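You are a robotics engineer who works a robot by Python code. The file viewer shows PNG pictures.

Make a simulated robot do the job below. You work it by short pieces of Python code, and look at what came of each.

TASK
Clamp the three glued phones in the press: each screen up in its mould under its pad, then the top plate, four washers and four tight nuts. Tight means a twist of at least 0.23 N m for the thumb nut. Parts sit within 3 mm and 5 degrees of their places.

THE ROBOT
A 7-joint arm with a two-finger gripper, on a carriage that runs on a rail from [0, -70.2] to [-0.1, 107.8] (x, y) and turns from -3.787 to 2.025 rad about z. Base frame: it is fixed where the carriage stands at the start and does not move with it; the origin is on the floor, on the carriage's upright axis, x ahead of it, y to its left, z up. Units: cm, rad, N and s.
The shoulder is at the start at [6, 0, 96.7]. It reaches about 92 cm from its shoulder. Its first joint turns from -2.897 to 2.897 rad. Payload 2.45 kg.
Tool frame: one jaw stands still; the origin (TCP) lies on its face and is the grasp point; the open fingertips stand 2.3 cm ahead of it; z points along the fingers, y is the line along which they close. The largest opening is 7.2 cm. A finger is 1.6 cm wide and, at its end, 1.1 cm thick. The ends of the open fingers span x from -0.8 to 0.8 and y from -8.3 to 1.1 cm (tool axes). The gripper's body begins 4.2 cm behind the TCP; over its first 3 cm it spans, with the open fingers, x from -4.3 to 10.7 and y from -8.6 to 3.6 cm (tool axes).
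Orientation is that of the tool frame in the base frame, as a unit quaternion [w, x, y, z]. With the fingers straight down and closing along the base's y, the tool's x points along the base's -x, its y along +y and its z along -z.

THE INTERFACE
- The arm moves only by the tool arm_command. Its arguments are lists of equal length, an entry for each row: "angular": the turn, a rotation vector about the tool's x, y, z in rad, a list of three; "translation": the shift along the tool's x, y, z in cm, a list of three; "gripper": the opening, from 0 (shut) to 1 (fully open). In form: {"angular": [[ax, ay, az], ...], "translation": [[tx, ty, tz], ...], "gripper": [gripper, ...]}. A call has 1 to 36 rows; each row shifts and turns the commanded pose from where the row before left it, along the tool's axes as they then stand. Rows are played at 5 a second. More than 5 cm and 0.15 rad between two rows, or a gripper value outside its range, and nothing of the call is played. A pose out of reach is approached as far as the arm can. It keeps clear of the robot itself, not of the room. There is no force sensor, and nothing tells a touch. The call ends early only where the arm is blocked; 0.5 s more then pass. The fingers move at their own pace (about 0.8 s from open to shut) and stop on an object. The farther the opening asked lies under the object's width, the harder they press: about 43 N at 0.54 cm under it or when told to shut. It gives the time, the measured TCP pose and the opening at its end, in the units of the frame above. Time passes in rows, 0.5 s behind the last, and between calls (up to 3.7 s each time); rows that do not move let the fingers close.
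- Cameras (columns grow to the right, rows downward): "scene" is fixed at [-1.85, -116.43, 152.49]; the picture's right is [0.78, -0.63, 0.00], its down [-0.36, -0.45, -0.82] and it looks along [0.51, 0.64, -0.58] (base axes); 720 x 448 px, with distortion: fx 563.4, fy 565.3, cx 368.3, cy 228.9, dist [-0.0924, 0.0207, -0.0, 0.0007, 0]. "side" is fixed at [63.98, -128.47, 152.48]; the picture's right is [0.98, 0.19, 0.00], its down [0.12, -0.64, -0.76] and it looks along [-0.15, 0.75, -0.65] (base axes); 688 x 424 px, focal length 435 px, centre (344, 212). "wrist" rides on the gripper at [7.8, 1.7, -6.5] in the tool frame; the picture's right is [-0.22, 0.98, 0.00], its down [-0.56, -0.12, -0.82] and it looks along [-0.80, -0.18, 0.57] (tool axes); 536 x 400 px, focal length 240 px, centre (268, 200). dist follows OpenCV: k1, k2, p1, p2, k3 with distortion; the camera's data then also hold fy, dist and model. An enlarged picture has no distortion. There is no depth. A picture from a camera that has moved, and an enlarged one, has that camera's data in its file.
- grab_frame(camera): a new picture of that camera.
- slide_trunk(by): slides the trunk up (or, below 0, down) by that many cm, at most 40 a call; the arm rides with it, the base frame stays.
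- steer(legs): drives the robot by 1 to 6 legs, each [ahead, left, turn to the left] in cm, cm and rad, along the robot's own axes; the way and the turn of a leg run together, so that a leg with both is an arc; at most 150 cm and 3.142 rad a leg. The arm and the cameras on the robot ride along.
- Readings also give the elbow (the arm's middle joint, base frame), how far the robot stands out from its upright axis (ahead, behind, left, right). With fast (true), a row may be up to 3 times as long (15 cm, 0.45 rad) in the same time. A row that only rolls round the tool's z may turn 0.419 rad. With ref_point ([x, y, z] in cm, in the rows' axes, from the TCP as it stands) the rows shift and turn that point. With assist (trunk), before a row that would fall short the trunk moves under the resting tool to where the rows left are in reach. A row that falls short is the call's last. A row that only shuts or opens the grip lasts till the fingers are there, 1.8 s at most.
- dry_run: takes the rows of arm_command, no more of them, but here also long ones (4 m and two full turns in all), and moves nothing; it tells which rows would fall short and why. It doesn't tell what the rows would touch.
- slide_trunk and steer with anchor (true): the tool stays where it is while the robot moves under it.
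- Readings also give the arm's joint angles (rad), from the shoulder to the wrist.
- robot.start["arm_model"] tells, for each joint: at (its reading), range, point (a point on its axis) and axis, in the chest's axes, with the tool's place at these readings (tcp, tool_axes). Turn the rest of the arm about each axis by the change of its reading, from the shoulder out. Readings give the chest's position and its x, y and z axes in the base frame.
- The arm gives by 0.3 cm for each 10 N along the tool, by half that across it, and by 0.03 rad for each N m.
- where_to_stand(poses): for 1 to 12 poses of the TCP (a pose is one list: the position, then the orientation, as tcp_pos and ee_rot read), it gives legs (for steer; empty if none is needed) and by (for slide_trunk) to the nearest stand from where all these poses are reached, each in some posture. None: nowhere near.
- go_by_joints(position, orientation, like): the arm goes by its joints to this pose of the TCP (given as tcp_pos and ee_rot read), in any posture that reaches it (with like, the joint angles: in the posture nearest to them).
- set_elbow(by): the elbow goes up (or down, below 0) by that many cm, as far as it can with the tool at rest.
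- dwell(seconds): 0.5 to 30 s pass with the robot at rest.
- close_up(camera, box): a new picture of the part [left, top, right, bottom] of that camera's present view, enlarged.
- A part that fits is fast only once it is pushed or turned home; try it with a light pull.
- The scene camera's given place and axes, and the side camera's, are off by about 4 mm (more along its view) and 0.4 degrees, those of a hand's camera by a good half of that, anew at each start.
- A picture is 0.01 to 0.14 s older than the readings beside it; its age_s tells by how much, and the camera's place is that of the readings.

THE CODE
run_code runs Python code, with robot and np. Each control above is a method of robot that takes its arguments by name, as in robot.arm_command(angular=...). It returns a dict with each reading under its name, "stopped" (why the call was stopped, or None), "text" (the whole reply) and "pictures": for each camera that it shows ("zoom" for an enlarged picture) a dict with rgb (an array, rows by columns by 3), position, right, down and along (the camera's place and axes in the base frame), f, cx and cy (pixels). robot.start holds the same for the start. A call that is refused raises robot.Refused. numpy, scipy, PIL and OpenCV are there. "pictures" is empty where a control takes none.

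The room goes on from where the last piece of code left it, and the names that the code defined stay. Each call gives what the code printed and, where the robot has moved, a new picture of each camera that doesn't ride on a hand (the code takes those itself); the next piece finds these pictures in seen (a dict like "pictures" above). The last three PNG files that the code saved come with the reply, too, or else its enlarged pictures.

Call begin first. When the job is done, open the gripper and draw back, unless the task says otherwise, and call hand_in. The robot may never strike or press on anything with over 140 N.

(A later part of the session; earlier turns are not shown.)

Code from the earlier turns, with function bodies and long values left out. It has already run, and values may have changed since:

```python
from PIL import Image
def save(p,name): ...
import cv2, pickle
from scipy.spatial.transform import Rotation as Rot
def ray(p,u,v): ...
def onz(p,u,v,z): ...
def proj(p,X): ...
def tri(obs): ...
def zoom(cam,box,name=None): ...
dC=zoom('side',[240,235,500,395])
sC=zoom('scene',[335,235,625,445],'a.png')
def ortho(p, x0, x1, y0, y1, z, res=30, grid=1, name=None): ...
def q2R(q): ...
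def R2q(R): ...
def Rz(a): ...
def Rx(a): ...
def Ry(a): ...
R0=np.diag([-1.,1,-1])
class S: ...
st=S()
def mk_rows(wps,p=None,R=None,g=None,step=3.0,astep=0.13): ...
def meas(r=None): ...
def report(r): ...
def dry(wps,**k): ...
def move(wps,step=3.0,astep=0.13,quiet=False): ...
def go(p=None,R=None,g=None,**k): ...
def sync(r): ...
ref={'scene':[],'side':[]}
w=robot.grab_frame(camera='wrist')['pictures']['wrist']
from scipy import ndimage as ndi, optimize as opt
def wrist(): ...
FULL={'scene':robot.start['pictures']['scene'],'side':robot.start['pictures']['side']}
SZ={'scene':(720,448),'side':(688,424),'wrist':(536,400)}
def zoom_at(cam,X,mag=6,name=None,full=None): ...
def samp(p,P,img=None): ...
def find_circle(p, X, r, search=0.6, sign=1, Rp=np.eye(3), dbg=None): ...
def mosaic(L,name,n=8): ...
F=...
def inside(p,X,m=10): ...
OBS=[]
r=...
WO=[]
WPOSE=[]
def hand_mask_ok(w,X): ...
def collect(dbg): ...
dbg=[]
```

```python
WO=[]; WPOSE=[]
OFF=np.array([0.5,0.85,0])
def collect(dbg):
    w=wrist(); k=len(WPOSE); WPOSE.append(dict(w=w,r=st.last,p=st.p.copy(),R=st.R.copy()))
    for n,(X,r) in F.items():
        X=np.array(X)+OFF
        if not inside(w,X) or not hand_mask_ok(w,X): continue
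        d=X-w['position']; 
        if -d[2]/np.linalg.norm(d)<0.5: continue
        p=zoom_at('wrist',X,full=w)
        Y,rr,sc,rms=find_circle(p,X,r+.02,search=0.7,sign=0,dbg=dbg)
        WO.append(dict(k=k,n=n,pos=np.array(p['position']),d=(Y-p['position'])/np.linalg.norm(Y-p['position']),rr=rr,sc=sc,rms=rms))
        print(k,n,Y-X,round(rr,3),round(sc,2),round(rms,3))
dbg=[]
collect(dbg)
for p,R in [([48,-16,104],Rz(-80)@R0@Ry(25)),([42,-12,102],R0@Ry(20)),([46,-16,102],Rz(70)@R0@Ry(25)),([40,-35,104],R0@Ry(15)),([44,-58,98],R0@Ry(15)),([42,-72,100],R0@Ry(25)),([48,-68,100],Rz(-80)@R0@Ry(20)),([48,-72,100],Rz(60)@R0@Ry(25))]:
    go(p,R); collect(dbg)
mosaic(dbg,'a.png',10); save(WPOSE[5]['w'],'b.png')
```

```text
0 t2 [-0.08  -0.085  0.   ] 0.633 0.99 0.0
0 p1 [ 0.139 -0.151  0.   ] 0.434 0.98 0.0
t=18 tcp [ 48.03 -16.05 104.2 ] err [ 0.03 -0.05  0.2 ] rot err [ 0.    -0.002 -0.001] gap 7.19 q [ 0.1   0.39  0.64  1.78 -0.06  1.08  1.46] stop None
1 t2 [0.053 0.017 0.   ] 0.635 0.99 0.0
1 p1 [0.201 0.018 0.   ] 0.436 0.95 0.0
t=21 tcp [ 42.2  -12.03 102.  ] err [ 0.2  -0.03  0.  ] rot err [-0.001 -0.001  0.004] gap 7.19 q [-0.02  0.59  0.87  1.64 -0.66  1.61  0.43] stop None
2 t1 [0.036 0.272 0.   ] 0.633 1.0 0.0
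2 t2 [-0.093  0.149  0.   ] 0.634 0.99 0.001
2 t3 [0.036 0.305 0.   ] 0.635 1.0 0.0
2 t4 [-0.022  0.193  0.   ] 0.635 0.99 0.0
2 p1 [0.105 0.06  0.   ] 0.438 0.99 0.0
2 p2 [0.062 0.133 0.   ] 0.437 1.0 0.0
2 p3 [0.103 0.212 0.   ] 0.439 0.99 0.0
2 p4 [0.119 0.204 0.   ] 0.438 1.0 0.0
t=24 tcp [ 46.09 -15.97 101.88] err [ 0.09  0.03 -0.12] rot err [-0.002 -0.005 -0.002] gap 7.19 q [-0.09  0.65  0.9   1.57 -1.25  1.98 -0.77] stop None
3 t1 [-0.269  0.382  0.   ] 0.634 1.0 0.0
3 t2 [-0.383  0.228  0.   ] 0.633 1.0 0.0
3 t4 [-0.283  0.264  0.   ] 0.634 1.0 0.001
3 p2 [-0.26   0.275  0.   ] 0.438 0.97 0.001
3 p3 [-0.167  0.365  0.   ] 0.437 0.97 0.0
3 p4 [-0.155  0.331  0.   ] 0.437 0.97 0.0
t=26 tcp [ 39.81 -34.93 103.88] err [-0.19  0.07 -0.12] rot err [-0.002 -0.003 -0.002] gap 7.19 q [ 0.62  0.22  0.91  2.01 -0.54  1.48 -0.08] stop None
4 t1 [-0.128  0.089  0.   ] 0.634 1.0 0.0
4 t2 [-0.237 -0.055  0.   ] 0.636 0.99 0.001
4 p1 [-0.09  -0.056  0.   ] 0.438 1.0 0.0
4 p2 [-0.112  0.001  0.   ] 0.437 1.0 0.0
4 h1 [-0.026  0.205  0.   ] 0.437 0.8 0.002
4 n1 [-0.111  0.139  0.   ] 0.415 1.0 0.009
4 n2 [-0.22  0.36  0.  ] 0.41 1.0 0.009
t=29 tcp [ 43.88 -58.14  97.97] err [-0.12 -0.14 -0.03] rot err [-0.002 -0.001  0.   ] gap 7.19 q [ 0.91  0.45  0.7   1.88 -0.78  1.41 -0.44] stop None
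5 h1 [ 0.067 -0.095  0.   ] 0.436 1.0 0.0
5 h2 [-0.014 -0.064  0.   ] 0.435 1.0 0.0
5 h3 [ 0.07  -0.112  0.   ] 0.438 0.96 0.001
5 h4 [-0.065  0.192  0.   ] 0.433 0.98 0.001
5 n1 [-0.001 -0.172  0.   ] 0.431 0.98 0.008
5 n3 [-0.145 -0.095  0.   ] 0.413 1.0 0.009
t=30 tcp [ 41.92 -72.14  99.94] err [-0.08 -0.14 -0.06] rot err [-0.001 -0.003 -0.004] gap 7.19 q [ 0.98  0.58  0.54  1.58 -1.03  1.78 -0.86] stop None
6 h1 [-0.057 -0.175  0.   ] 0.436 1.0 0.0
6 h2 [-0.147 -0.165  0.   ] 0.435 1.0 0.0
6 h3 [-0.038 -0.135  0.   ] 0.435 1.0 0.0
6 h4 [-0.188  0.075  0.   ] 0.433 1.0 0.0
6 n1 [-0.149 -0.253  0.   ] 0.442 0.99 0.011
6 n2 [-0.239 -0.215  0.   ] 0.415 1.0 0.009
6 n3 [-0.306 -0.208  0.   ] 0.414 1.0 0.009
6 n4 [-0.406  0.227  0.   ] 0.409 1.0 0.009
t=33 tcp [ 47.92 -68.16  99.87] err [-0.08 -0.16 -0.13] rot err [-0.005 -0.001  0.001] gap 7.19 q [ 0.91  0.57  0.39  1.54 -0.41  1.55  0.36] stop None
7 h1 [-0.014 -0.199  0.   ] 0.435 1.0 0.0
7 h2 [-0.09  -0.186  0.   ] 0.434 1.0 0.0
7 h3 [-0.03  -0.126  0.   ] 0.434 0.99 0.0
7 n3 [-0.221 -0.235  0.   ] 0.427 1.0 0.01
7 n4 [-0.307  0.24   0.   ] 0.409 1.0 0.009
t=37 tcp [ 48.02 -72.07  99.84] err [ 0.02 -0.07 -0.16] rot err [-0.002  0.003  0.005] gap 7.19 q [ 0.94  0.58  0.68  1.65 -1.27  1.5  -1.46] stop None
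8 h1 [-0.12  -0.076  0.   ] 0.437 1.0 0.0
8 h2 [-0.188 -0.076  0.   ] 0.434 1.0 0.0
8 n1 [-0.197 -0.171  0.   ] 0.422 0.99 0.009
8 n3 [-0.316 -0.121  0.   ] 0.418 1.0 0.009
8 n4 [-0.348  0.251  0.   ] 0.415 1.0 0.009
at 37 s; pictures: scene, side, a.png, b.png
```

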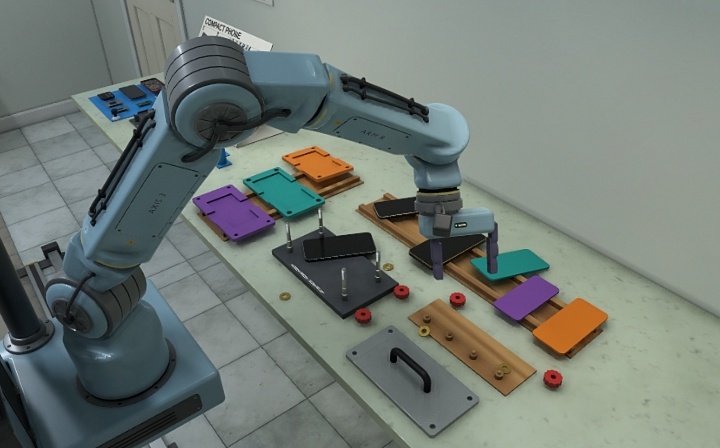

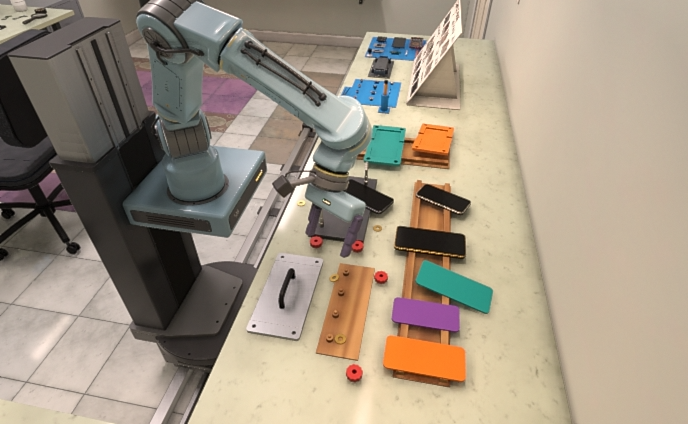

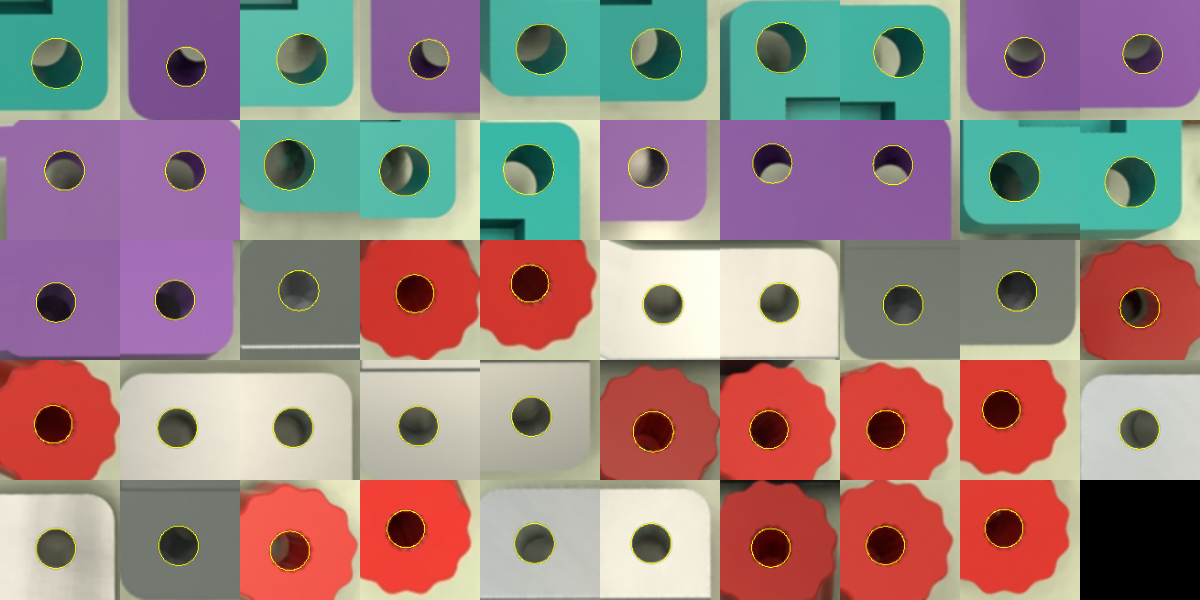

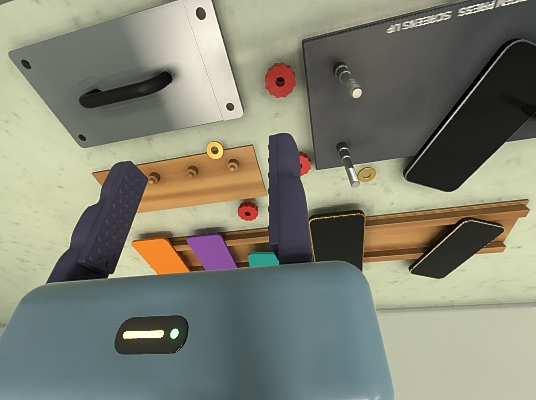

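```python
def Rc(p): return np.stack([p['right'],p['down'],p['along']],1)
for W in WPOSE:
    w=W['w']; p,R=meas(W['r'])
    print('meas',R.T@(w['position']-p),'cmd',W['R'].T@(w['position']-W['p']),'rot cmd',Rot.from_matrix(W['R'].T@Rc(w)).as_rotvec(),'meas',Rot.from_matrix(R.T@Rc(w)).as_rotvec())
r=robot.grab_frame(camera='wrist'); print(r['text']); print(r.keys()); print(r['pictures']['wrist']['position'])
r=robot.dwell(seconds=1); print(r['text']); print(wrist()['position'])
r=robot.dwell(seconds=1); print(r['text']); print(wrist()['position'])
```

```text
meas [ 7.703  1.759 -6.463] cmd [ 7.533  1.866 -6.357] rot cmd [-0.68  -0.852  1.638] meas [-0.68  -0.85   1.631]
meas [ 7.936  1.924 -6.403] cmd [ 7.973  1.929 -6.61 ] rot cmd [-0.684 -0.849  1.635] meas [-0.682 -0.85   1.634]
meas [ 7.679  1.65  -6.505] cmd [ 7.506  1.61  -6.558] rot cmd [-0.681 -0.849  1.632] meas [-0.681 -0.848  1.637]
meas [ 7.775  1.794 -6.415] cmd [ 7.665  1.775 -6.323] rot cmd [-0.678 -0.857  1.637] meas [-0.682 -0.852  1.635]
meas [ 7.688  1.801 -6.566] cmd [ 7.857  1.9   -6.374] rot cmd [-0.683 -0.856  1.635] meas [-0.682 -0.852  1.635]
meas [ 7.645  1.715 -6.586] cmd [ 7.76   1.59  -6.513] rot cmd [-0.684 -0.855  1.636] meas [-0.684 -0.852  1.637]
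meas [ 7.702  1.715 -6.465] cmd [ 7.763  1.6   -6.355] rot cmd [-0.684 -0.855  1.636] meas [-0.682 -0.852  1.633]
meas [ 7.893  1.801 -6.542] cmd [ 7.75   1.688 -6.427] rot cmd [-0.684 -0.852  1.636] meas [-0.679 -0.849  1.638]
meas [ 7.731  1.684 -6.638] cmd [ 7.694  1.601 -6.497] rot cmd [-0.679 -0.846  1.631] meas [-0.681 -0.85   1.635]
taken
dict_keys(['stopped', 'text', 'taken', 'pictures'])
[ 44.5  -74.86 109.14]
clock: 38.4
tcp_pos: [48.01, -72.08, 99.84]
ee_rot: [-0.19, -0.489, 0.844, -0.11]
finger_gap: 7.19
joint angles: [0.944, 0.578, 0.681, 1.649, -1.271, 1.499, -1.456]
elbow: [22.49, -59.49, 129.04]
trunk travel left (down, up): [-45.0, 14.0]
robot x, y, heading: [0.03, -41.1, -0.003]
stands out: [57.9, 22.8, 169.8, 50.3]
chest position: [0.01, -40.94, 96.64]
chest axes: [[1.0, -0.003, 0.0], [0.003, 1.0, 0.0], [0.0, 0.0, 1.0]]
[ 44.47 -74.83 109.13]
clock: 39.4
tcp_pos: [48.01, -72.08, 99.84]
ee_rot: [-0.19, -0.489, 0.844, -0.11]
finger_gap: 7.19
joint angles: [0.944, 0.578, 0.681, 1.649, -1.271, 1.499, -1.456]
elbow: [22.49, -59.49, 129.04]
trunk travel left (down, up): [-45.0, 14.0]
robot x, y, heading: [0.03, -41.1, -0.003]
stands out: [57.9, 22.8, 169.8, 50.3]
chest position: [0.01, -40.94, 96.64]
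chest axes: [[1.0, -0.003, 0.0], [0.003, 1.0, 0.0], [0.0, 0.0, 1.0]]
[ 44.47 -74.83 109.13]
at 39 s; pictures: scene, side
```

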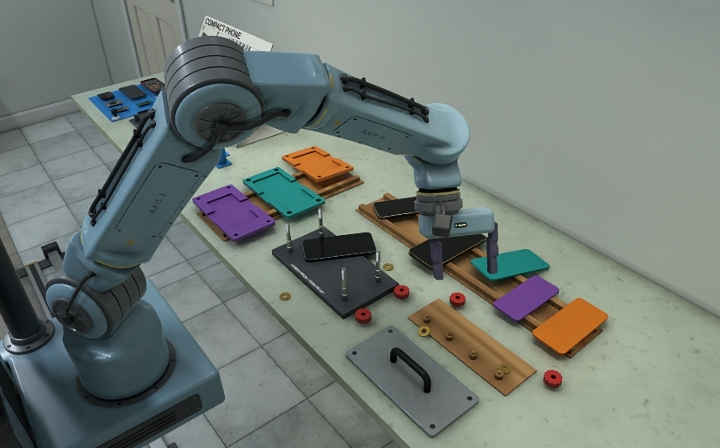

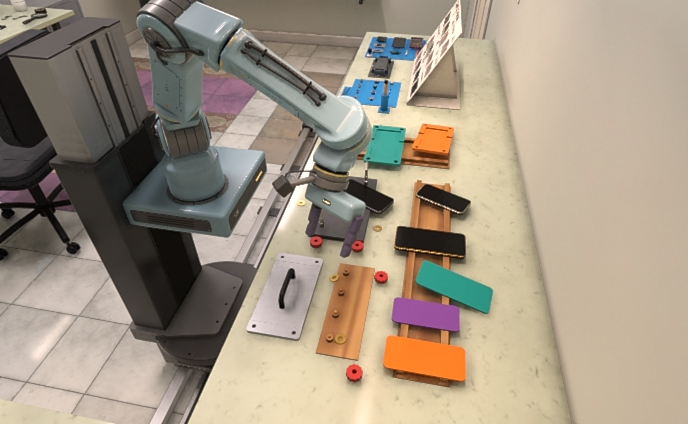

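```python
RCN=Rot.from_rotvec(np.mean([Rot.from_matrix(meas(W['r'])[1].T@Rc(W['w'])).as_rotvec() for W in WPOSE],0)).as_matrix()
PCN=np.array([7.76,1.74,-6.5])
names=list(F.keys()); NI={n:i for i,n in enumerate(names)}
def rv2R(v): return Rot.from_rotvec(v).as_matrix()
def R2rv(R): return Rot.from_matrix(R).as_rotvec()
def unpack(x):
    i=0; ext=x[:6]; fc={'scene':x[6:12],'side':x[12:18]}; i=18
    P=x[i:i+3*len(names)].reshape(-1,3); i+=3*len(names)
    T=x[i:].reshape(-1,6); return ext,fc,P,T
def resid(x,detail=False):
    ext,fc,P,T=unpack(x); out=[]; e1=[];e2=[]
    for o in WO:
        W=WPOSE[o['k']]; t=T[o['k']]; pt=W['p']+t[:3]; Rt=rv2R(t[3:])@W['R']
        pc=pt+Rt@(PCN+ext[:3]); Rcam=Rt@rv2R(ext[3:])@RCN
        d=Rcam@(Rc(W['w']).T@o['d']); v=P[NI[o['n']]]-pc
        e=v-d*(v@d); e1.append(e); out.append(e/(0.02 if o['n'][0]=='n' else 0.008))
    for o in OBS:
        c=fc[o['cam']]; d=rv2R(c[3:])@o['d']; v=P[NI[o['n']]]-(o['pos']+c[:3]); e=v-d*(v@d); e2.append(e); out.append(e/0.02)
    for W,t in zip(WPOSE,T):
        pt=W['p']+t[:3]; Rt=rv2R(t[3:])@W['R']; p,R=meas(W['r'])
        out+= [(pt-p)/0.07,R2rv(Rt@R.T)/0.002,(pt+Rt@PCN-W['w']['position'])/0.07,R2rv(Rt@RCN@Rc(W['w']).T)/0.002]
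    out+=[ext[:3]/0.25,ext[3:]/0.004]
    for c in fc.values(): out+=[c[:3]/0.5,c[3:]/0.007]
    for g in ['t','p','h','n']:
        z=np.array([P[NI[g+str(i)],2] for i in (1,2,3,4)]); out.append((z-z.mean())/0.01)
    if detail: return np.array(e1),np.array(e2)
    return np.concatenate(out)
x0=np.concatenate([np.zeros(18),np.concatenate([np.array(F[n][0])+OFF for n in names]),np.zeros(6*len(WPOSE))])
sol=opt.least_squares(resid,x0,x_scale='jac'); ext,fc,P,T=unpack(sol.x)
e1,e2=resid(sol.x,True); print('rms',e1.std(),e2.std(),2*sol.cost,len(sol.fun))
cov=np.linalg.inv(sol.jac.T@sol.jac); sd=np.sqrt(np.diag(cov))
print('ext',ext,sd[:6]); print(fc); 
for n in names: print(n,P[NI[n]],sd[18+3*NI[n]:21+3*NI[n]])
np.set_printoptions(precision=4); print(T); np.set_printoptions(precision=3)
print(np.linalg.norm(P[0]-P[1]),np.linalg.norm(P[0]-P[2]))
```

```text
rms 0.0027800737344358655 0.0032412471707062777 63.196827524465924 385
ext [ 0.242 -0.022  0.053  0.    -0.002  0.004] [0.065 0.03  0.153 0.001 0.001 0.001]
{'scene': array([ 0.56 ,  0.187, -0.367,  0.006,  0.005, -0.001]), 'side': array([-0.04 ,  0.126, -0.172,  0.004, -0.002, -0.003])}
t1 [ 51.055 -22.453  82.318] [0.03  0.029 0.166]
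t2 [ 59.062 -22.454  82.319] [0.032 0.03  0.167]
t3 [51.058 -3.633 82.316] [0.039 0.04  0.167]
t4 [59.069 -3.636 82.316] [0.042 0.041 0.167]
p1 [ 37.544 -22.451  82.307] [0.03  0.03  0.166]
p2 [ 45.549 -22.452  82.313] [0.029 0.029 0.166]
p3 [37.548 -3.632 82.308] [0.039 0.04  0.166]
p4 [45.557 -3.632 82.309] [0.038 0.039 0.166]
h1 [ 37.55  -63.703  80.716] [0.032 0.033 0.167]
h2 [ 45.558 -63.702  80.717] [0.03  0.032 0.167]
h3 [ 37.552 -82.524  80.717] [0.042 0.044 0.167]
h4 [ 45.562 -82.524  80.718] [0.041 0.044 0.167]
n1 [ 43.999 -58.008  81.572] [0.03  0.032 0.167]
n2 [ 53.645 -57.559  81.574] [0.031 0.032 0.167]
n3 [ 60.266 -65.765  81.574] [0.037 0.035 0.167]
n4 [ 58.385 -88.707  81.574] [0.047 0.052 0.167]
[[ 0.0801 -0.0812 -0.1165 -0.0004  0.0008 -0.0053]
 [ 0.0771  0.0238  0.1957 -0.0012 -0.0012  0.0002]
 [ 0.1887 -0.0756 -0.0351  0.0003 -0.0003  0.0021]
 [ 0.0952 -0.029  -0.1683 -0.0019 -0.0054 -0.0013]
 [-0.0762  0.141  -0.0758 -0.0019 -0.0047 -0.0025]
 [-0.0447 -0.1139 -0.0245 -0.0004 -0.0023 -0.001 ]
 [-0.0621 -0.1566 -0.1258 -0.0015 -0.0036 -0.0028]
 [-0.0536 -0.1378 -0.064  -0.0043 -0.0006  0.    ]
 [ 0.0347 -0.0621 -0.0983 -0.0032  0.0037  0.0039]]
8.007130295304961 18.82027277978523
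at 39 s; pictures: none, as the robot has not moved
```

```python
FC={k:v.copy() for k,v in fc.items()}; EXT=ext.copy()
def fixcam(p,cam):
    q=dict(p); c=FC[cam]; Rr=rv2R(c[3:])
    q['position']=np.array(p['position'])+c[:3]
    for k in('right','down','along'): q[k]=Rr@np.array(p[k])
    return q
def toolpose(w):
    p,R=meas(); R2=Rc(w)@RCN.T; Rm=rv2R(R2rv(R2@R.T)*0.55)@R
    p2=w['position']-Rm@PCN
    return (p*0.6+p2*0.4),Rm
def setcam(p,pt,Rt):
    q=dict(p); Rr=Rt@rv2R(EXT[3:])@RCN
    q['position']=pt+Rt@(PCN+EXT[:3]); q['right'],q['down'],q['along']=Rr.T
    q['pt']=pt; q['Rt']=Rt
    return q
def W_(name=None):
    w=wrist(); q=setcam(w,*toolpose(w))
    if name: save(q,name)
    return q
CF={c:fixcam(FULL[c],c) for c in FULL}
def Z(cam,X,mag=6,name=None,w=None):
    X=np.array(X,float)
    if cam=='wrist':
        w=w or W_(); return setcam(zoom_at(cam,X,mag,name,full=w),w['pt'],w['Rt'])
    return fixcam(zoom_at(cam,X,mag,name,full=CF[cam]),cam)
REF={c:[fixcam(p,c) for p in ref[c]] for c in ref}
for W,t in zip(WPOSE,T): W['c']=setcam(W['w'],W['p']+t[:3],rv2R(t[3:])@W['R'])
def draw(p,lines=(),pts=(),name=None,col=(255,255,0),scale=1):
    im=np.ascontiguousarray(p['rgb']).copy()
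    if scale!=1: im=cv2.resize(im,None,fx=scale,fy=scale,interpolation=cv2.INTER_CUBIC)
    for L in lines:
        uv=((proj(p,np.array(L))+0.5)*scale-0.5)*16; cv2.polylines(im,[uv.astype(np.int32)],False,col,1,cv2.LINE_AA,4)
    for X in pts:
        u,v=(proj(p,np.array(X))[0]+0.5)*scale-0.5; cv2.drawMarker(im,(int(round(u)),int(round(v))),(255,0,255),cv2.MARKER_CROSS,9,1)
    if name: Image.fromarray(im).save(name)
    return im
def box_lines(lo,hi,p=np.zeros(3),R=np.eye(3)):
    c=np.array([[x,y,z] for x in(lo[0],hi[0]) for y in (lo[1],hi[1]) for z in (lo[2],hi[2])])@R.T+p
    return [c[[a,b]] for a,b in [(0,1),(2,3),(4,5),(6,7),(0,2),(1,3),(4,6),(5,7),(0,4),(1,5),(2,6),(3,7)]]
def hand_lines(p,R,gap):
    return box_lines([-.8,0,-4.2],[.8,1.1,2.3],p,R)+box_lines([-.8,-gap-1.1,-4.2],[.8,-gap,2.3],p,R)+box_lines([-4.3,-8.6,-7.2],[10.7,3.6,-4.2],p,R)
go([56,-72,97],Rz(100)@R0); w=W_()
for cam,n in(('scene','a.png'),('side','b.png')):
    z=Z(cam,w['pt']+w['Rt']@[2,-2,-4],3.5); draw(z,hand_lines(w['pt'],w['Rt'],7.19),name=n,scale=1.5)
z=Z('wrist',w['pt']+w['Rt']@[0,-3,0],1.8,w=w); draw(z,hand_lines(w['pt'],w['Rt'],7.19)[:24],name='c.png',scale=2)
```

```text
t=41 tcp [ 55.82 -72.27  97.  ] err [-0.18 -0.27  0.  ] rot err [ 0.    -0.003 -0.   ] gap 7.19 q [ 1.03  0.82  0.88  1.37 -1.06  1.48 -2.28] stop None
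at 41 s; pictures: scene, side, a.png, b.png, c.png
```

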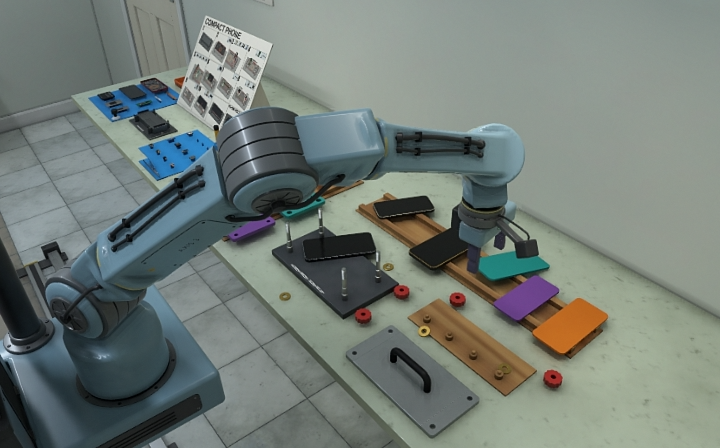

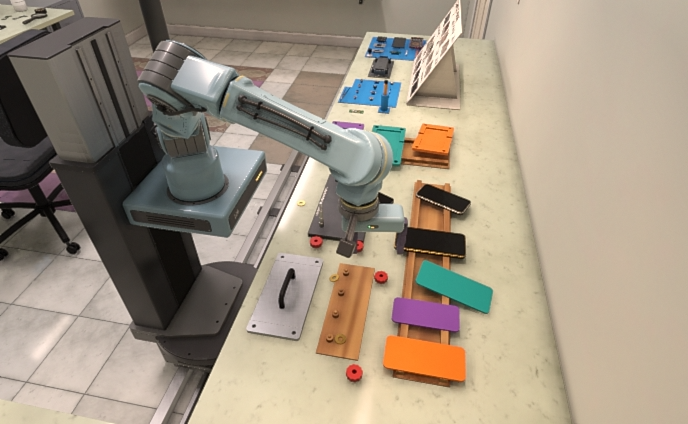

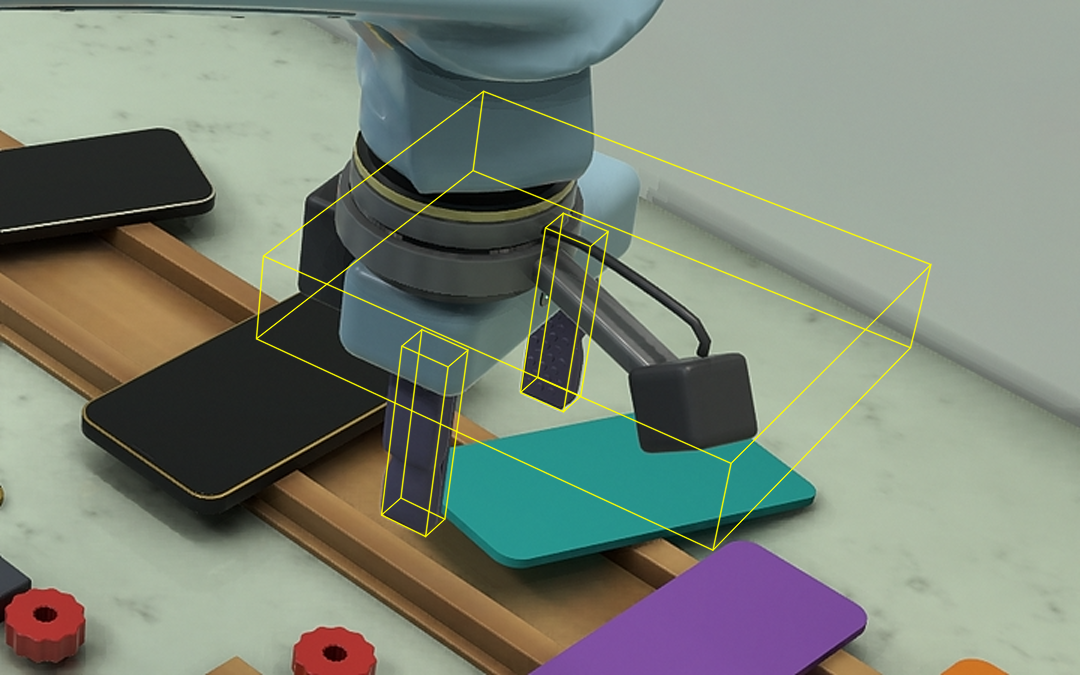

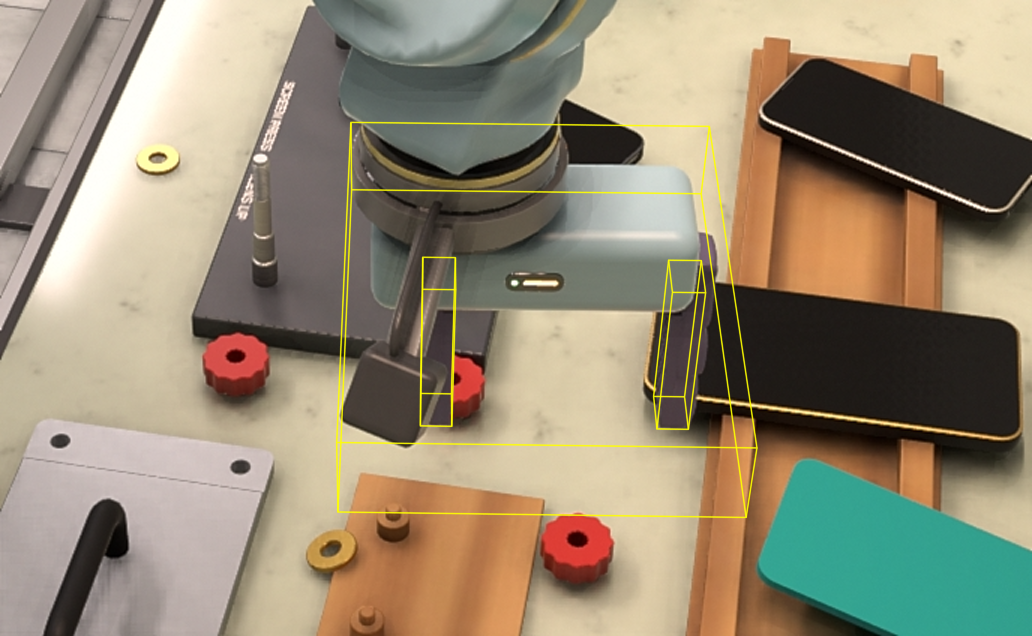

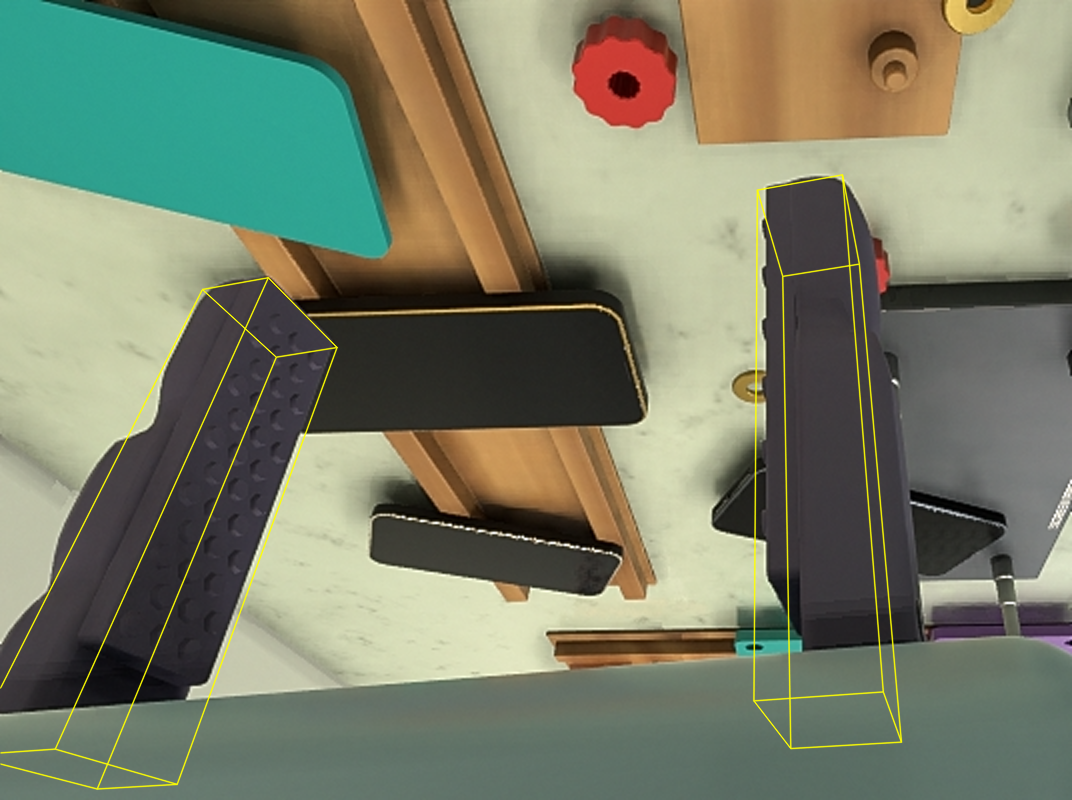

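```python
def rrect(L,W,r,z=0,ds=0.3):
    # rounded rectangle, long side along local y; returns points and tangents
    P=[];Tn=[]
    for k,(cx,cy) in enumerate([(W/2-r,L/2-r),(-W/2+r,L/2-r),(-W/2+r,-L/2+r),(W/2-r,-L/2+r)]):
        for a in np.linspace(0,np.pi/2,5)+k*np.pi/2:
            P.append([cx+r*np.cos(a),cy+r*np.sin(a),z]); Tn.append([-np.sin(a),np.cos(a),0])
        a=(k+1)*np.pi/2; t=np.array([-np.sin(a),np.cos(a),0]); ln=(W if k%2==0 else L)-2*r; p0=np.array(P[-1]); n=18 if k%2==0 else 36
        for s in np.arange(1,n)/n: P.append(p0+t*ln*s); Tn.append(t)
    return np.array(P),np.array(Tn)
def circ(c,r,n=24):
    a=np.linspace(0,2*np.pi,n,endpoint=False)
    return np.stack([c[0]+r*np.cos(a),c[1]+r*np.sin(a),np.full(n,c[2])],1),np.stack([-np.sin(a),np.cos(a),0*a],1)
def hand_hides(pic,X,gap=None):
    # true where the hand (at its present pose) hides X
    if 'hand' not in pic: return np.zeros(len(X),bool)
    pt,Rt,gap=pic['hand']; o=Rt.T@(pic['position']-pt); D=(X-pt)@Rt-o; hid=np.zeros(len(X),bool)
    bx=[([-1.1,-.1,-4.5],[1.1,1.6,2.35]),([-1.1,-gap-1.7,-4.5],[1.1,-gap+.1,2.35]),([-2.4,-8.6,-8.5],[2.4,3,-3.9])]
    if 'pt' not in pic: bx+=[([-4.5,-4.5,-30],[4.5,4.5,-6]),([3,-.5,-9.5],[10.8,3.8,-4.2])]
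    for lo,hi in bx:
        with np.errstate(all='ignore'):
            t1=(np.array(lo)-o)/D; t2=(np.array(hi)-o)/D
        tn=np.minimum(t1,t2).max(1); tf=np.maximum(t1,t2).min(1); hid|=(tn<tf)&(tf>0)&(tn<1)
    return hid
def find_edges(pic,X,Tn,rng,score=None,thr=4):
    H,Wd=pic['rgb'].shape[:2]; uv=proj(pic,X); t=proj(pic,X+Tn*0.01)-uv; t/=np.linalg.norm(t,axis=1,keepdims=True)+1e-12; n=np.stack([t[:,1],-t[:,0]],1)
    dist=(X-pic['position'])@pic['along']; ppc=pic['f']/dist; R_=max(3,rng*np.median(ppc))
    s=np.arange(-R_-2,R_+2.01,0.25)
    ok=(uv[:,0]>R_)&(uv[:,0]<Wd-R_)&(uv[:,1]>R_)&(uv[:,1]<H-R_)&(dist>1)&~hand_hides(pic,X)
    img=pic.setdefault('_f',ndi.gaussian_filter(pic['rgb'].astype(np.float32),(0.7,0.7,0)))
    prof=0
    for k in(-2,-1,0,1,2):
        Q=uv[:,None]+n[:,None]*s[None,:,None]+t[:,None]*k
        prof=prof+np.stack([ndi.map_coordinates(img[...,c],[Q[...,1],Q[...,0]],order=1,mode='nearest') for c in range(3)],-1)/5
    if score is None: g=np.linalg.norm(prof[:,8:]-prof[:,:-8],axis=-1)
    else:
        f=score(prof); g=np.abs(f[:,8:]-f[:,:-8])
    sm=s[4:-4]; gw=g*np.exp(-0.5*(sm/(R_*1.0))**2); k=gw.argmax(1); gm=g[np.arange(len(k)),k]
    ok&=(gm>thr)&(k>0)&(k<len(sm)-1)
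    return uv+n*sm[k][:,None],n,ok,ppc
def fit_model(model,x0,pics,rngs=(0.4,0.25,0.12,0.08),prior=None,score=None,thr=6,verbose=True):
    x=np.array(x0,float); x00=x.copy()
    for rng in rngs:
        X,Tn=model(x); E=[find_edges(p,X,Tn,rng,score,thr) for p in pics]
        def res(x):
            X,_=model(x); o=[(((proj(p,X)-e[0])*e[1]).sum(1)/e[3])[e[2]] for p,e in zip(pics,E)]
            if prior is not None: o.append(np.repeat((x-x00)/np.array(prior)*0.02/3,9))
            return np.concatenate(o)
        sol=opt.least_squares(res,x,loss='cauchy',f_scale=max(rng/5,0.02)); x=sol.x
    if verbose: print('fit',x,'n',[int(e[2].sum()) for e in E],'med',round(float(np.median(np.abs(sol.fun))),4))
    return x
def poseR(x): return Rz(x[3])@Rx(x[4])@Ry(x[5])
def m_rr(x):
    P,Tn=rrect(x[6],x[7],x[8]); R=poseR(x); return P@R.T+x[:3],Tn@R.T
def show(model,x,pics,name,size=500,n=3):
    X,_=model(x); L=[]
    for p in pics:
        uv=proj(p,X); H,Wd=p['rgb'].shape[:2]; lo=np.clip(uv.min(0)-15,0,[Wd-20,H-20]); hi=np.clip(uv.max(0)+15,20,[Wd,H]); c=(lo+hi)/2; s=size/max((hi-lo).max(),20)
        M=np.array([[s,0,size/2-s*c[0]],[0,s,size/2-s*c[1]]]); im=cv2.warpAffine(p['rgb'],M,(size,size),flags=cv2.INTER_CUBIC)
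        for u,v in (uv-c)*s+size/2:
            if 0<=u<size and 0<=v<size: cv2.circle(im,(int(u*16),int(v*16)),14,(255,0,255),-1,cv2.LINE_AA,4)
        L.append(im)
    mosaic(L,name,min(n,len(L)))
def tag(p,w=None):
    pt,Rt=(w['pt'],w['Rt']) if w else meas(); p['hand']=(pt,Rt,st.last['finger_gap']); return p
def Zfit(cam,X,w=None,margin=12,maxmag=6):
    # zoom so that all points X are in view
    w=w or W_(); full=w if cam=='wrist' else CF[cam]; uv=proj(full,X); Wd,H=SZ[cam]
    lo=np.clip(uv.min(0)-margin,0,[Wd,H]); hi=np.clip(uv.max(0)+margin,0,[Wd,H]); c=(lo+hi)/2
    s=min(1,max((hi-lo)[0]/Wd,(hi-lo)[1]/H,1/maxmag)); ww,hh=Wd*s,H*s
    l=int(np.clip(c[0]-ww/2,0,Wd-ww)); t=int(np.clip(c[1]-hh/2,0,H-hh)); p=zoom(cam,[l,t,l+int(ww),t+int(hh)])
    return tag(setcam(p,w['pt'],w['Rt']) if cam=='wrist' else fixcam(p,cam),w)
go([60,-50,100],R0@Ry(22)); w=W_('c.png')
OBJ={'big':[70.0,-53.7,82.2,90,0,0,16,7.5,1.0],'small':[72.6,-37.2,82.2,66,0,0,13.1,6.3,1.0],'mid':[52.5,-39.9,82.2,62,0,0,14.5,7,1.0]}
PP={}
for k,x in OBJ.items():
    X,_=m_rr(np.array(x)); PP[k]=[Zfit(c,X,w,margin=4) for c in('scene','side','wrist')]
show(m_rr,np.array(OBJ['big']),PP['big'],'a.png'); show(m_rr,np.array(OBJ['mid']),PP['mid'],'b.png')
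```

```text
t=44 tcp [ 60.08 -50.2   99.86] err [ 0.08 -0.2  -0.14] rot err [-0.002 -0.004  0.   ] gap 7.19 q [ 0.43  0.78  0.55  1.2  -1.02  2.01 -0.56] stop None
at 44 s; pictures: scene, side, c.png, a.png, b.png
```

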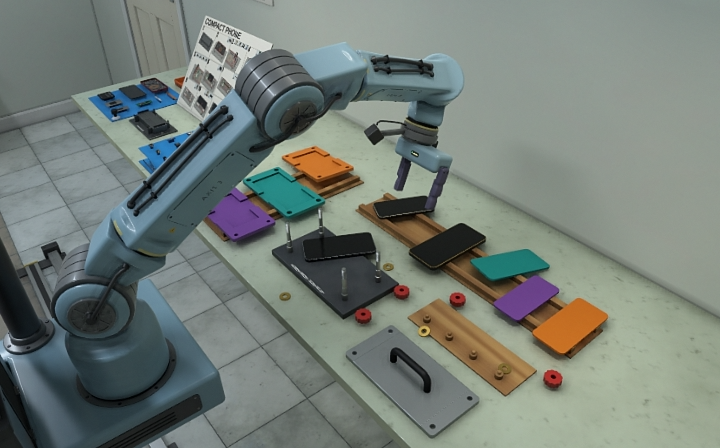

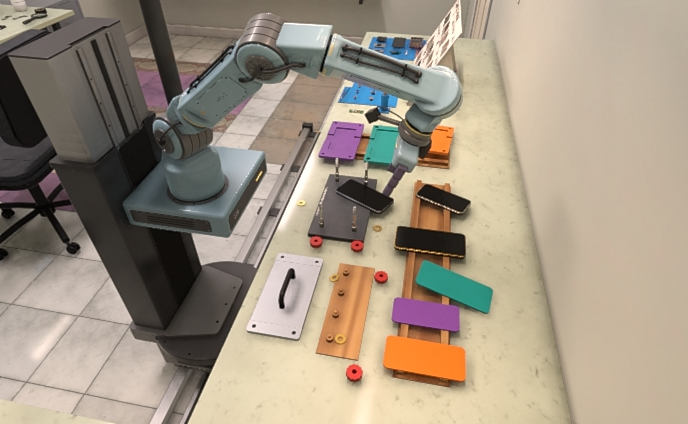

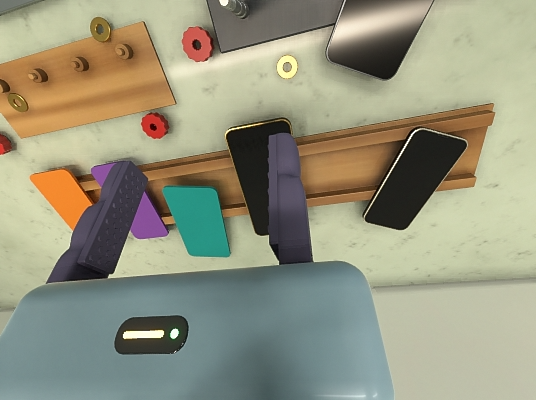

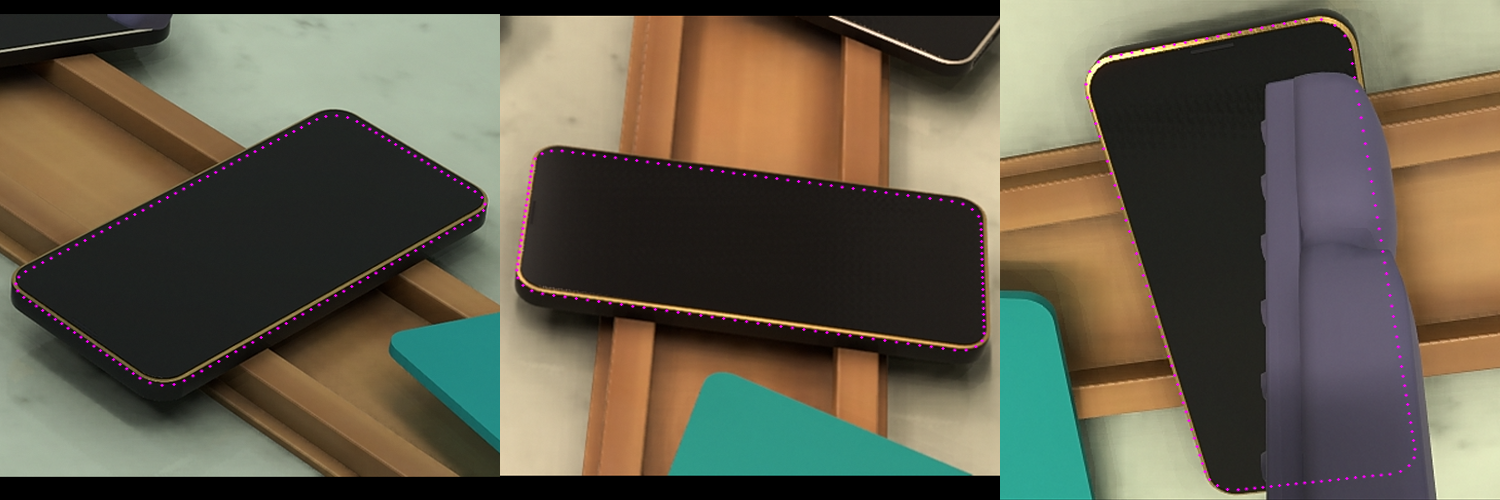

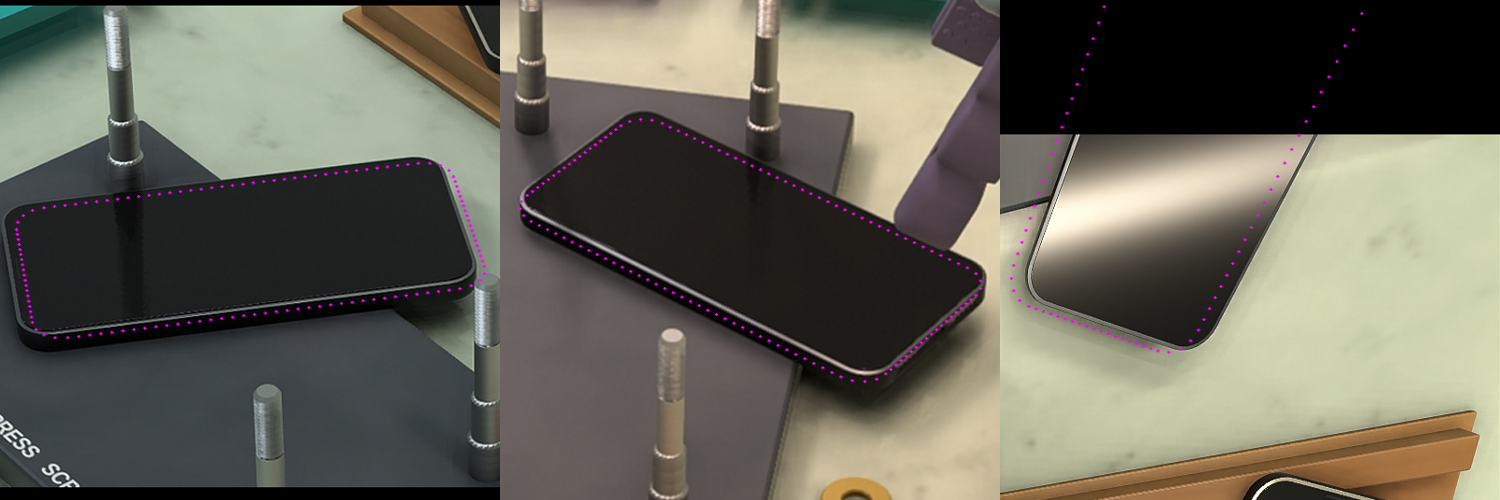

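```python
def m_slab(x,pic=None):
    # x: centre of top face, yaw, tilts, L, W, r, thickness ; silhouette as seen from pic
    P,Tn=rrect(x[6],x[7],x[8]); R=poseR(x)
    if pic is not None:
        o=R.T@(pic['position']-x[:3]); N=np.stack([Tn[:,1],-Tn[:,0],0*Tn[:,0]],1)
        vis=((o-P)*N).sum(1)>0; P=P.copy(); P[vis,2]=-x[9]
    return P@R.T+x[:3],Tn@R.T
def fit_model(model,x0,pics,rngs=(0.4,0.25,0.12,0.08),prior=None,score=None,thr=6,verbose=True):
    x=np.array(x0,float); x00=x.copy()
    for rng in rngs:
        E=[find_edges(p,*model(x,p),rng,score,thr) for p in pics]
        def res(x):
            o=[(((proj(p,model(x,p)[0])-e[0])*e[1]).sum(1)/e[3])[e[2]] for p,e in zip(pics,E)]
            return np.concatenate(o)
        fs=max(rng/5,0.02)
        def res2(x):
            r=res(x); r=np.sign(r)*fs*np.sqrt(np.log1p((r/fs)**2))/0.04
            return np.concatenate([r,(x-x00)/np.array(prior)]) if prior is not None else r
        x=opt.least_squares(res2,x).x
    if verbose: print('fit',x,'n',[int(e[2].sum()) for e in E],'med',round(float(np.median(np.abs(res(x)))),4))
    return x
def show(model,x,pics,name,size=500,n=3):
    L=[]
    for p in pics:
        X,_=model(np.array(x),p); uv=proj(p,X); H,Wd=p['rgb'].shape[:2]; lo=np.clip(uv.min(0)-15,0,[Wd-20,H-20]); hi=np.clip(uv.max(0)+15,20,[Wd,H]); c=(lo+hi)/2; s=size/max((hi-lo).max(),20)
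        M=np.array([[s,0,size/2-s*c[0]],[0,s,size/2-s*c[1]]]); im=cv2.warpAffine(p['rgb'],M,(size,size),flags=cv2.INTER_CUBIC)
        for u,v in (uv-c)*s+size/2:
            if 0<=u<size and 0<=v<size: cv2.circle(im,(int(u*16),int(v*16)),14,(255,0,255),-1,cv2.LINE_AA,4)
        L.append(im)
    if name: mosaic(L,name,min(n,len(L)))
    return L
lum=lambda a:100*np.log(a.mean(-1)+25)
OBJ={'big':[70.0,-53.6,82.3,90,0,0,16,7.6,1.0,1.0],'small':[72.5,-37.0,82.3,66,0,0,13.1,6.3,1.0,1.0],'mid':[52.4,-39.6,82.2,62,0,0,14.5,7,1.0,1.0]}
PRI=[1,1,1,5,3,3,.5,.5,.3,.3]
L=[]
for k in OBJ:
    OBJ[k]=fit_model(m_slab,OBJ[k],PP[k],rngs=(.4,.3,.2,.12,.08),prior=PRI,score=lum); L+=show(m_slab,OBJ[k],PP[k],None)
mosaic(L,'a.png',3)
```

```text
fit [ 70.081 -53.59   82.38   90.012  -0.038   0.004  15.9     7.4     0.893   1.007] n [124, 122, 66] med 0.0086
fit [ 72.578 -37.082  82.288  64.731  -0.503   1.086  13.026   6.927   0.854   0.359] n [99, 121, 105] med 0.0124
fit [ 52.509 -39.237  82.134  62.266  -0.026   1.787  14.443   6.961   0.832   0.961] n [120, 109, 52] med 0.0086
at 44 s; pictures: a.png
```

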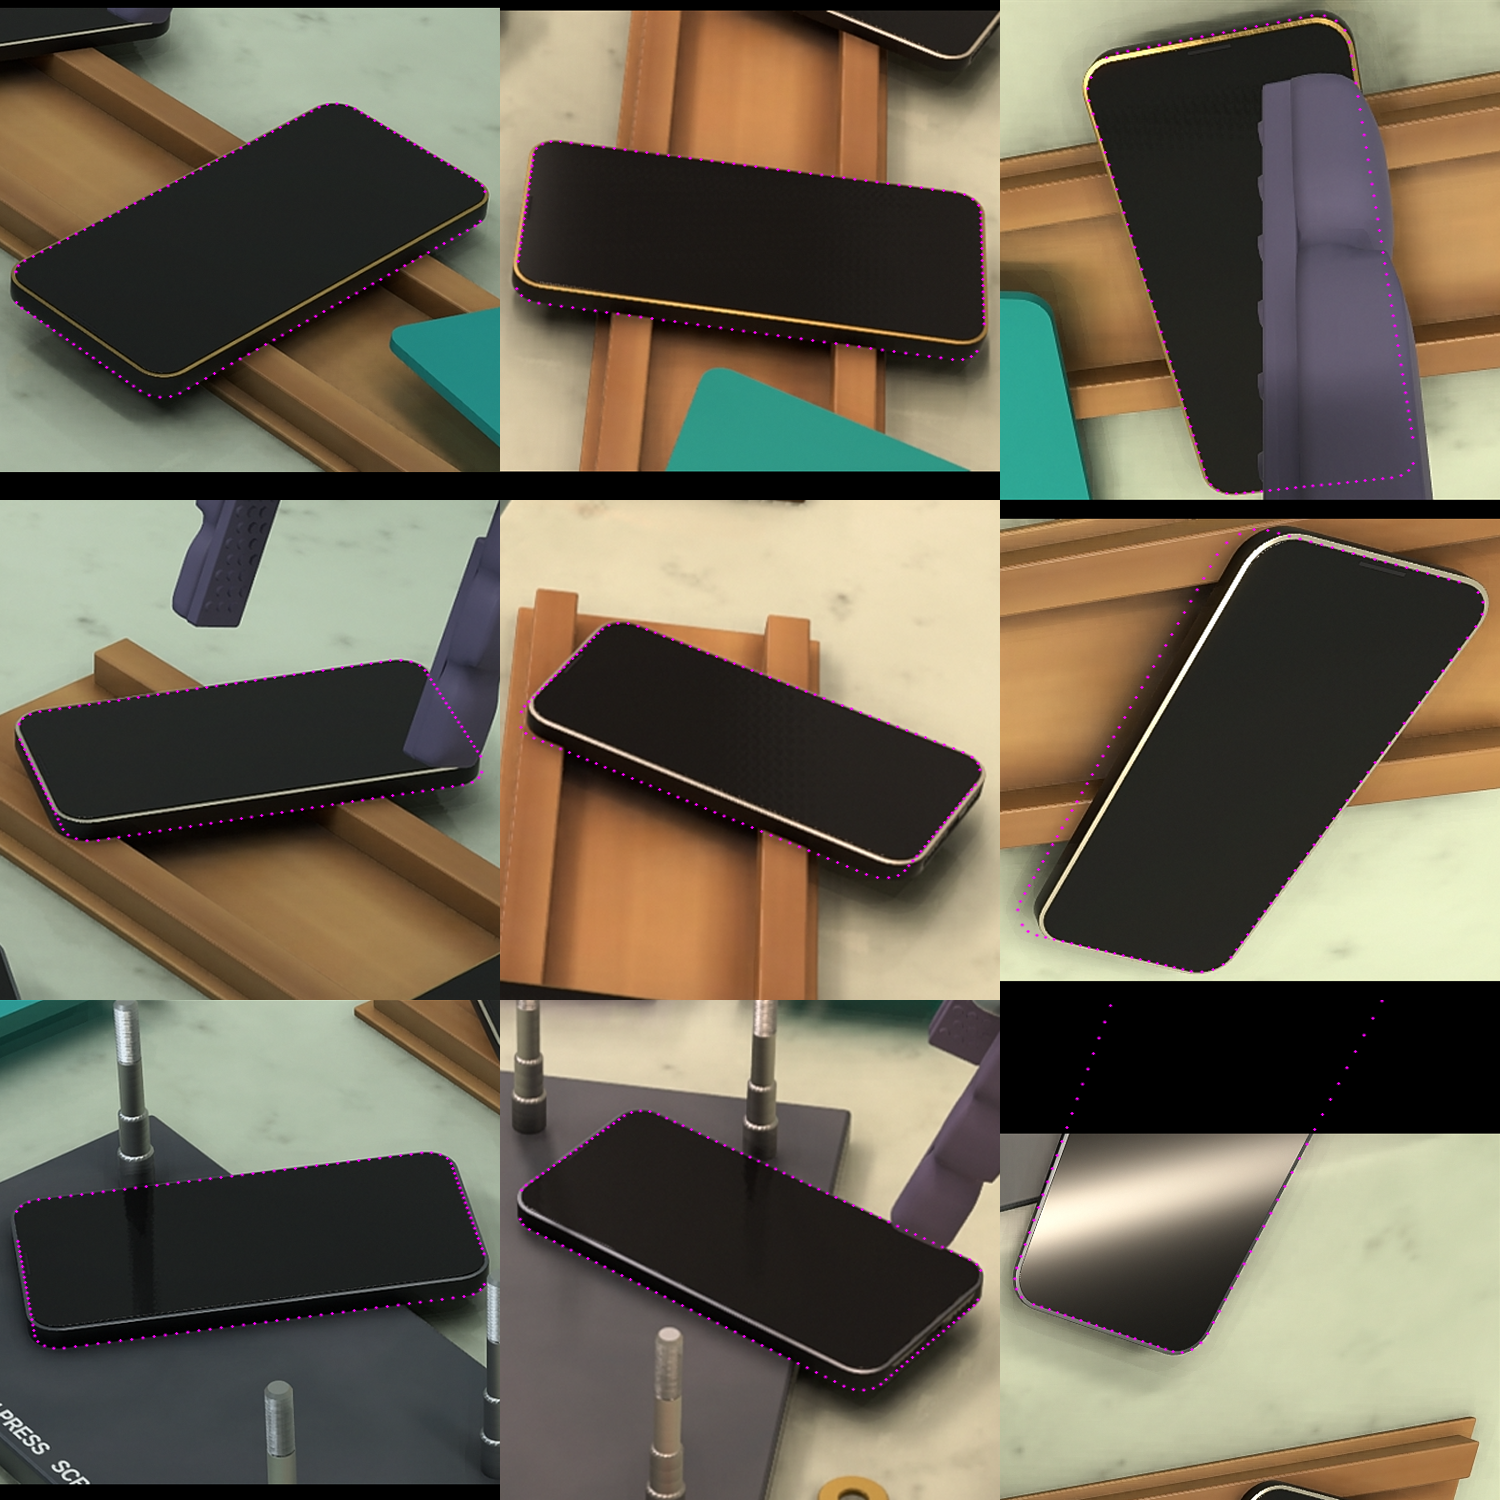

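```python
go([70,-70,101],Rz(10)@R0@Ry(25)); w=W_('c.png')
OBJ.update({'pad_t':[75.2,-65.3,81.7,72,-8,0,15.7,7.3,.8,.4],'pad_p':[70.0,-73.7,81.7,90,0,0,12.9,6.0,.8,.4],'pad_o':[70.2,-83.4,81.7,90,0,0,14.3,6.7,.8,.4]})
L=[]
def chroma(a): return a/(a.sum(-1,keepdims=True)+30)*400
SC={'t':lambda a:400*(a[...,1]-a[...,0])/(a.sum(-1)+30),'p':lambda a:400*(a[...,2]-a[...,1])/(a.sum(-1)+30),'o':None}
for k in('pad_t','pad_p','pad_o'):
    X,_=m_slab(np.array(OBJ[k])); PP[k]=[Zfit(c,X,w,margin=8) for c in('scene','side','wrist')]
    L+=show(m_slab,OBJ[k],PP[k],None)
mosaic(L,'a.png',3)
```

```text
t=47 tcp [ 66.19 -62.41 100.64] err [-3.81  7.59 -0.36] rot err [-0.001 -0.021 -0.067] gap 7.19 q [ 0.27  1.16 -0.18  0.3  -1.34  2.88 -1.8 ] stop None
at 47 s; pictures: scene, side, c.png, a.png
```

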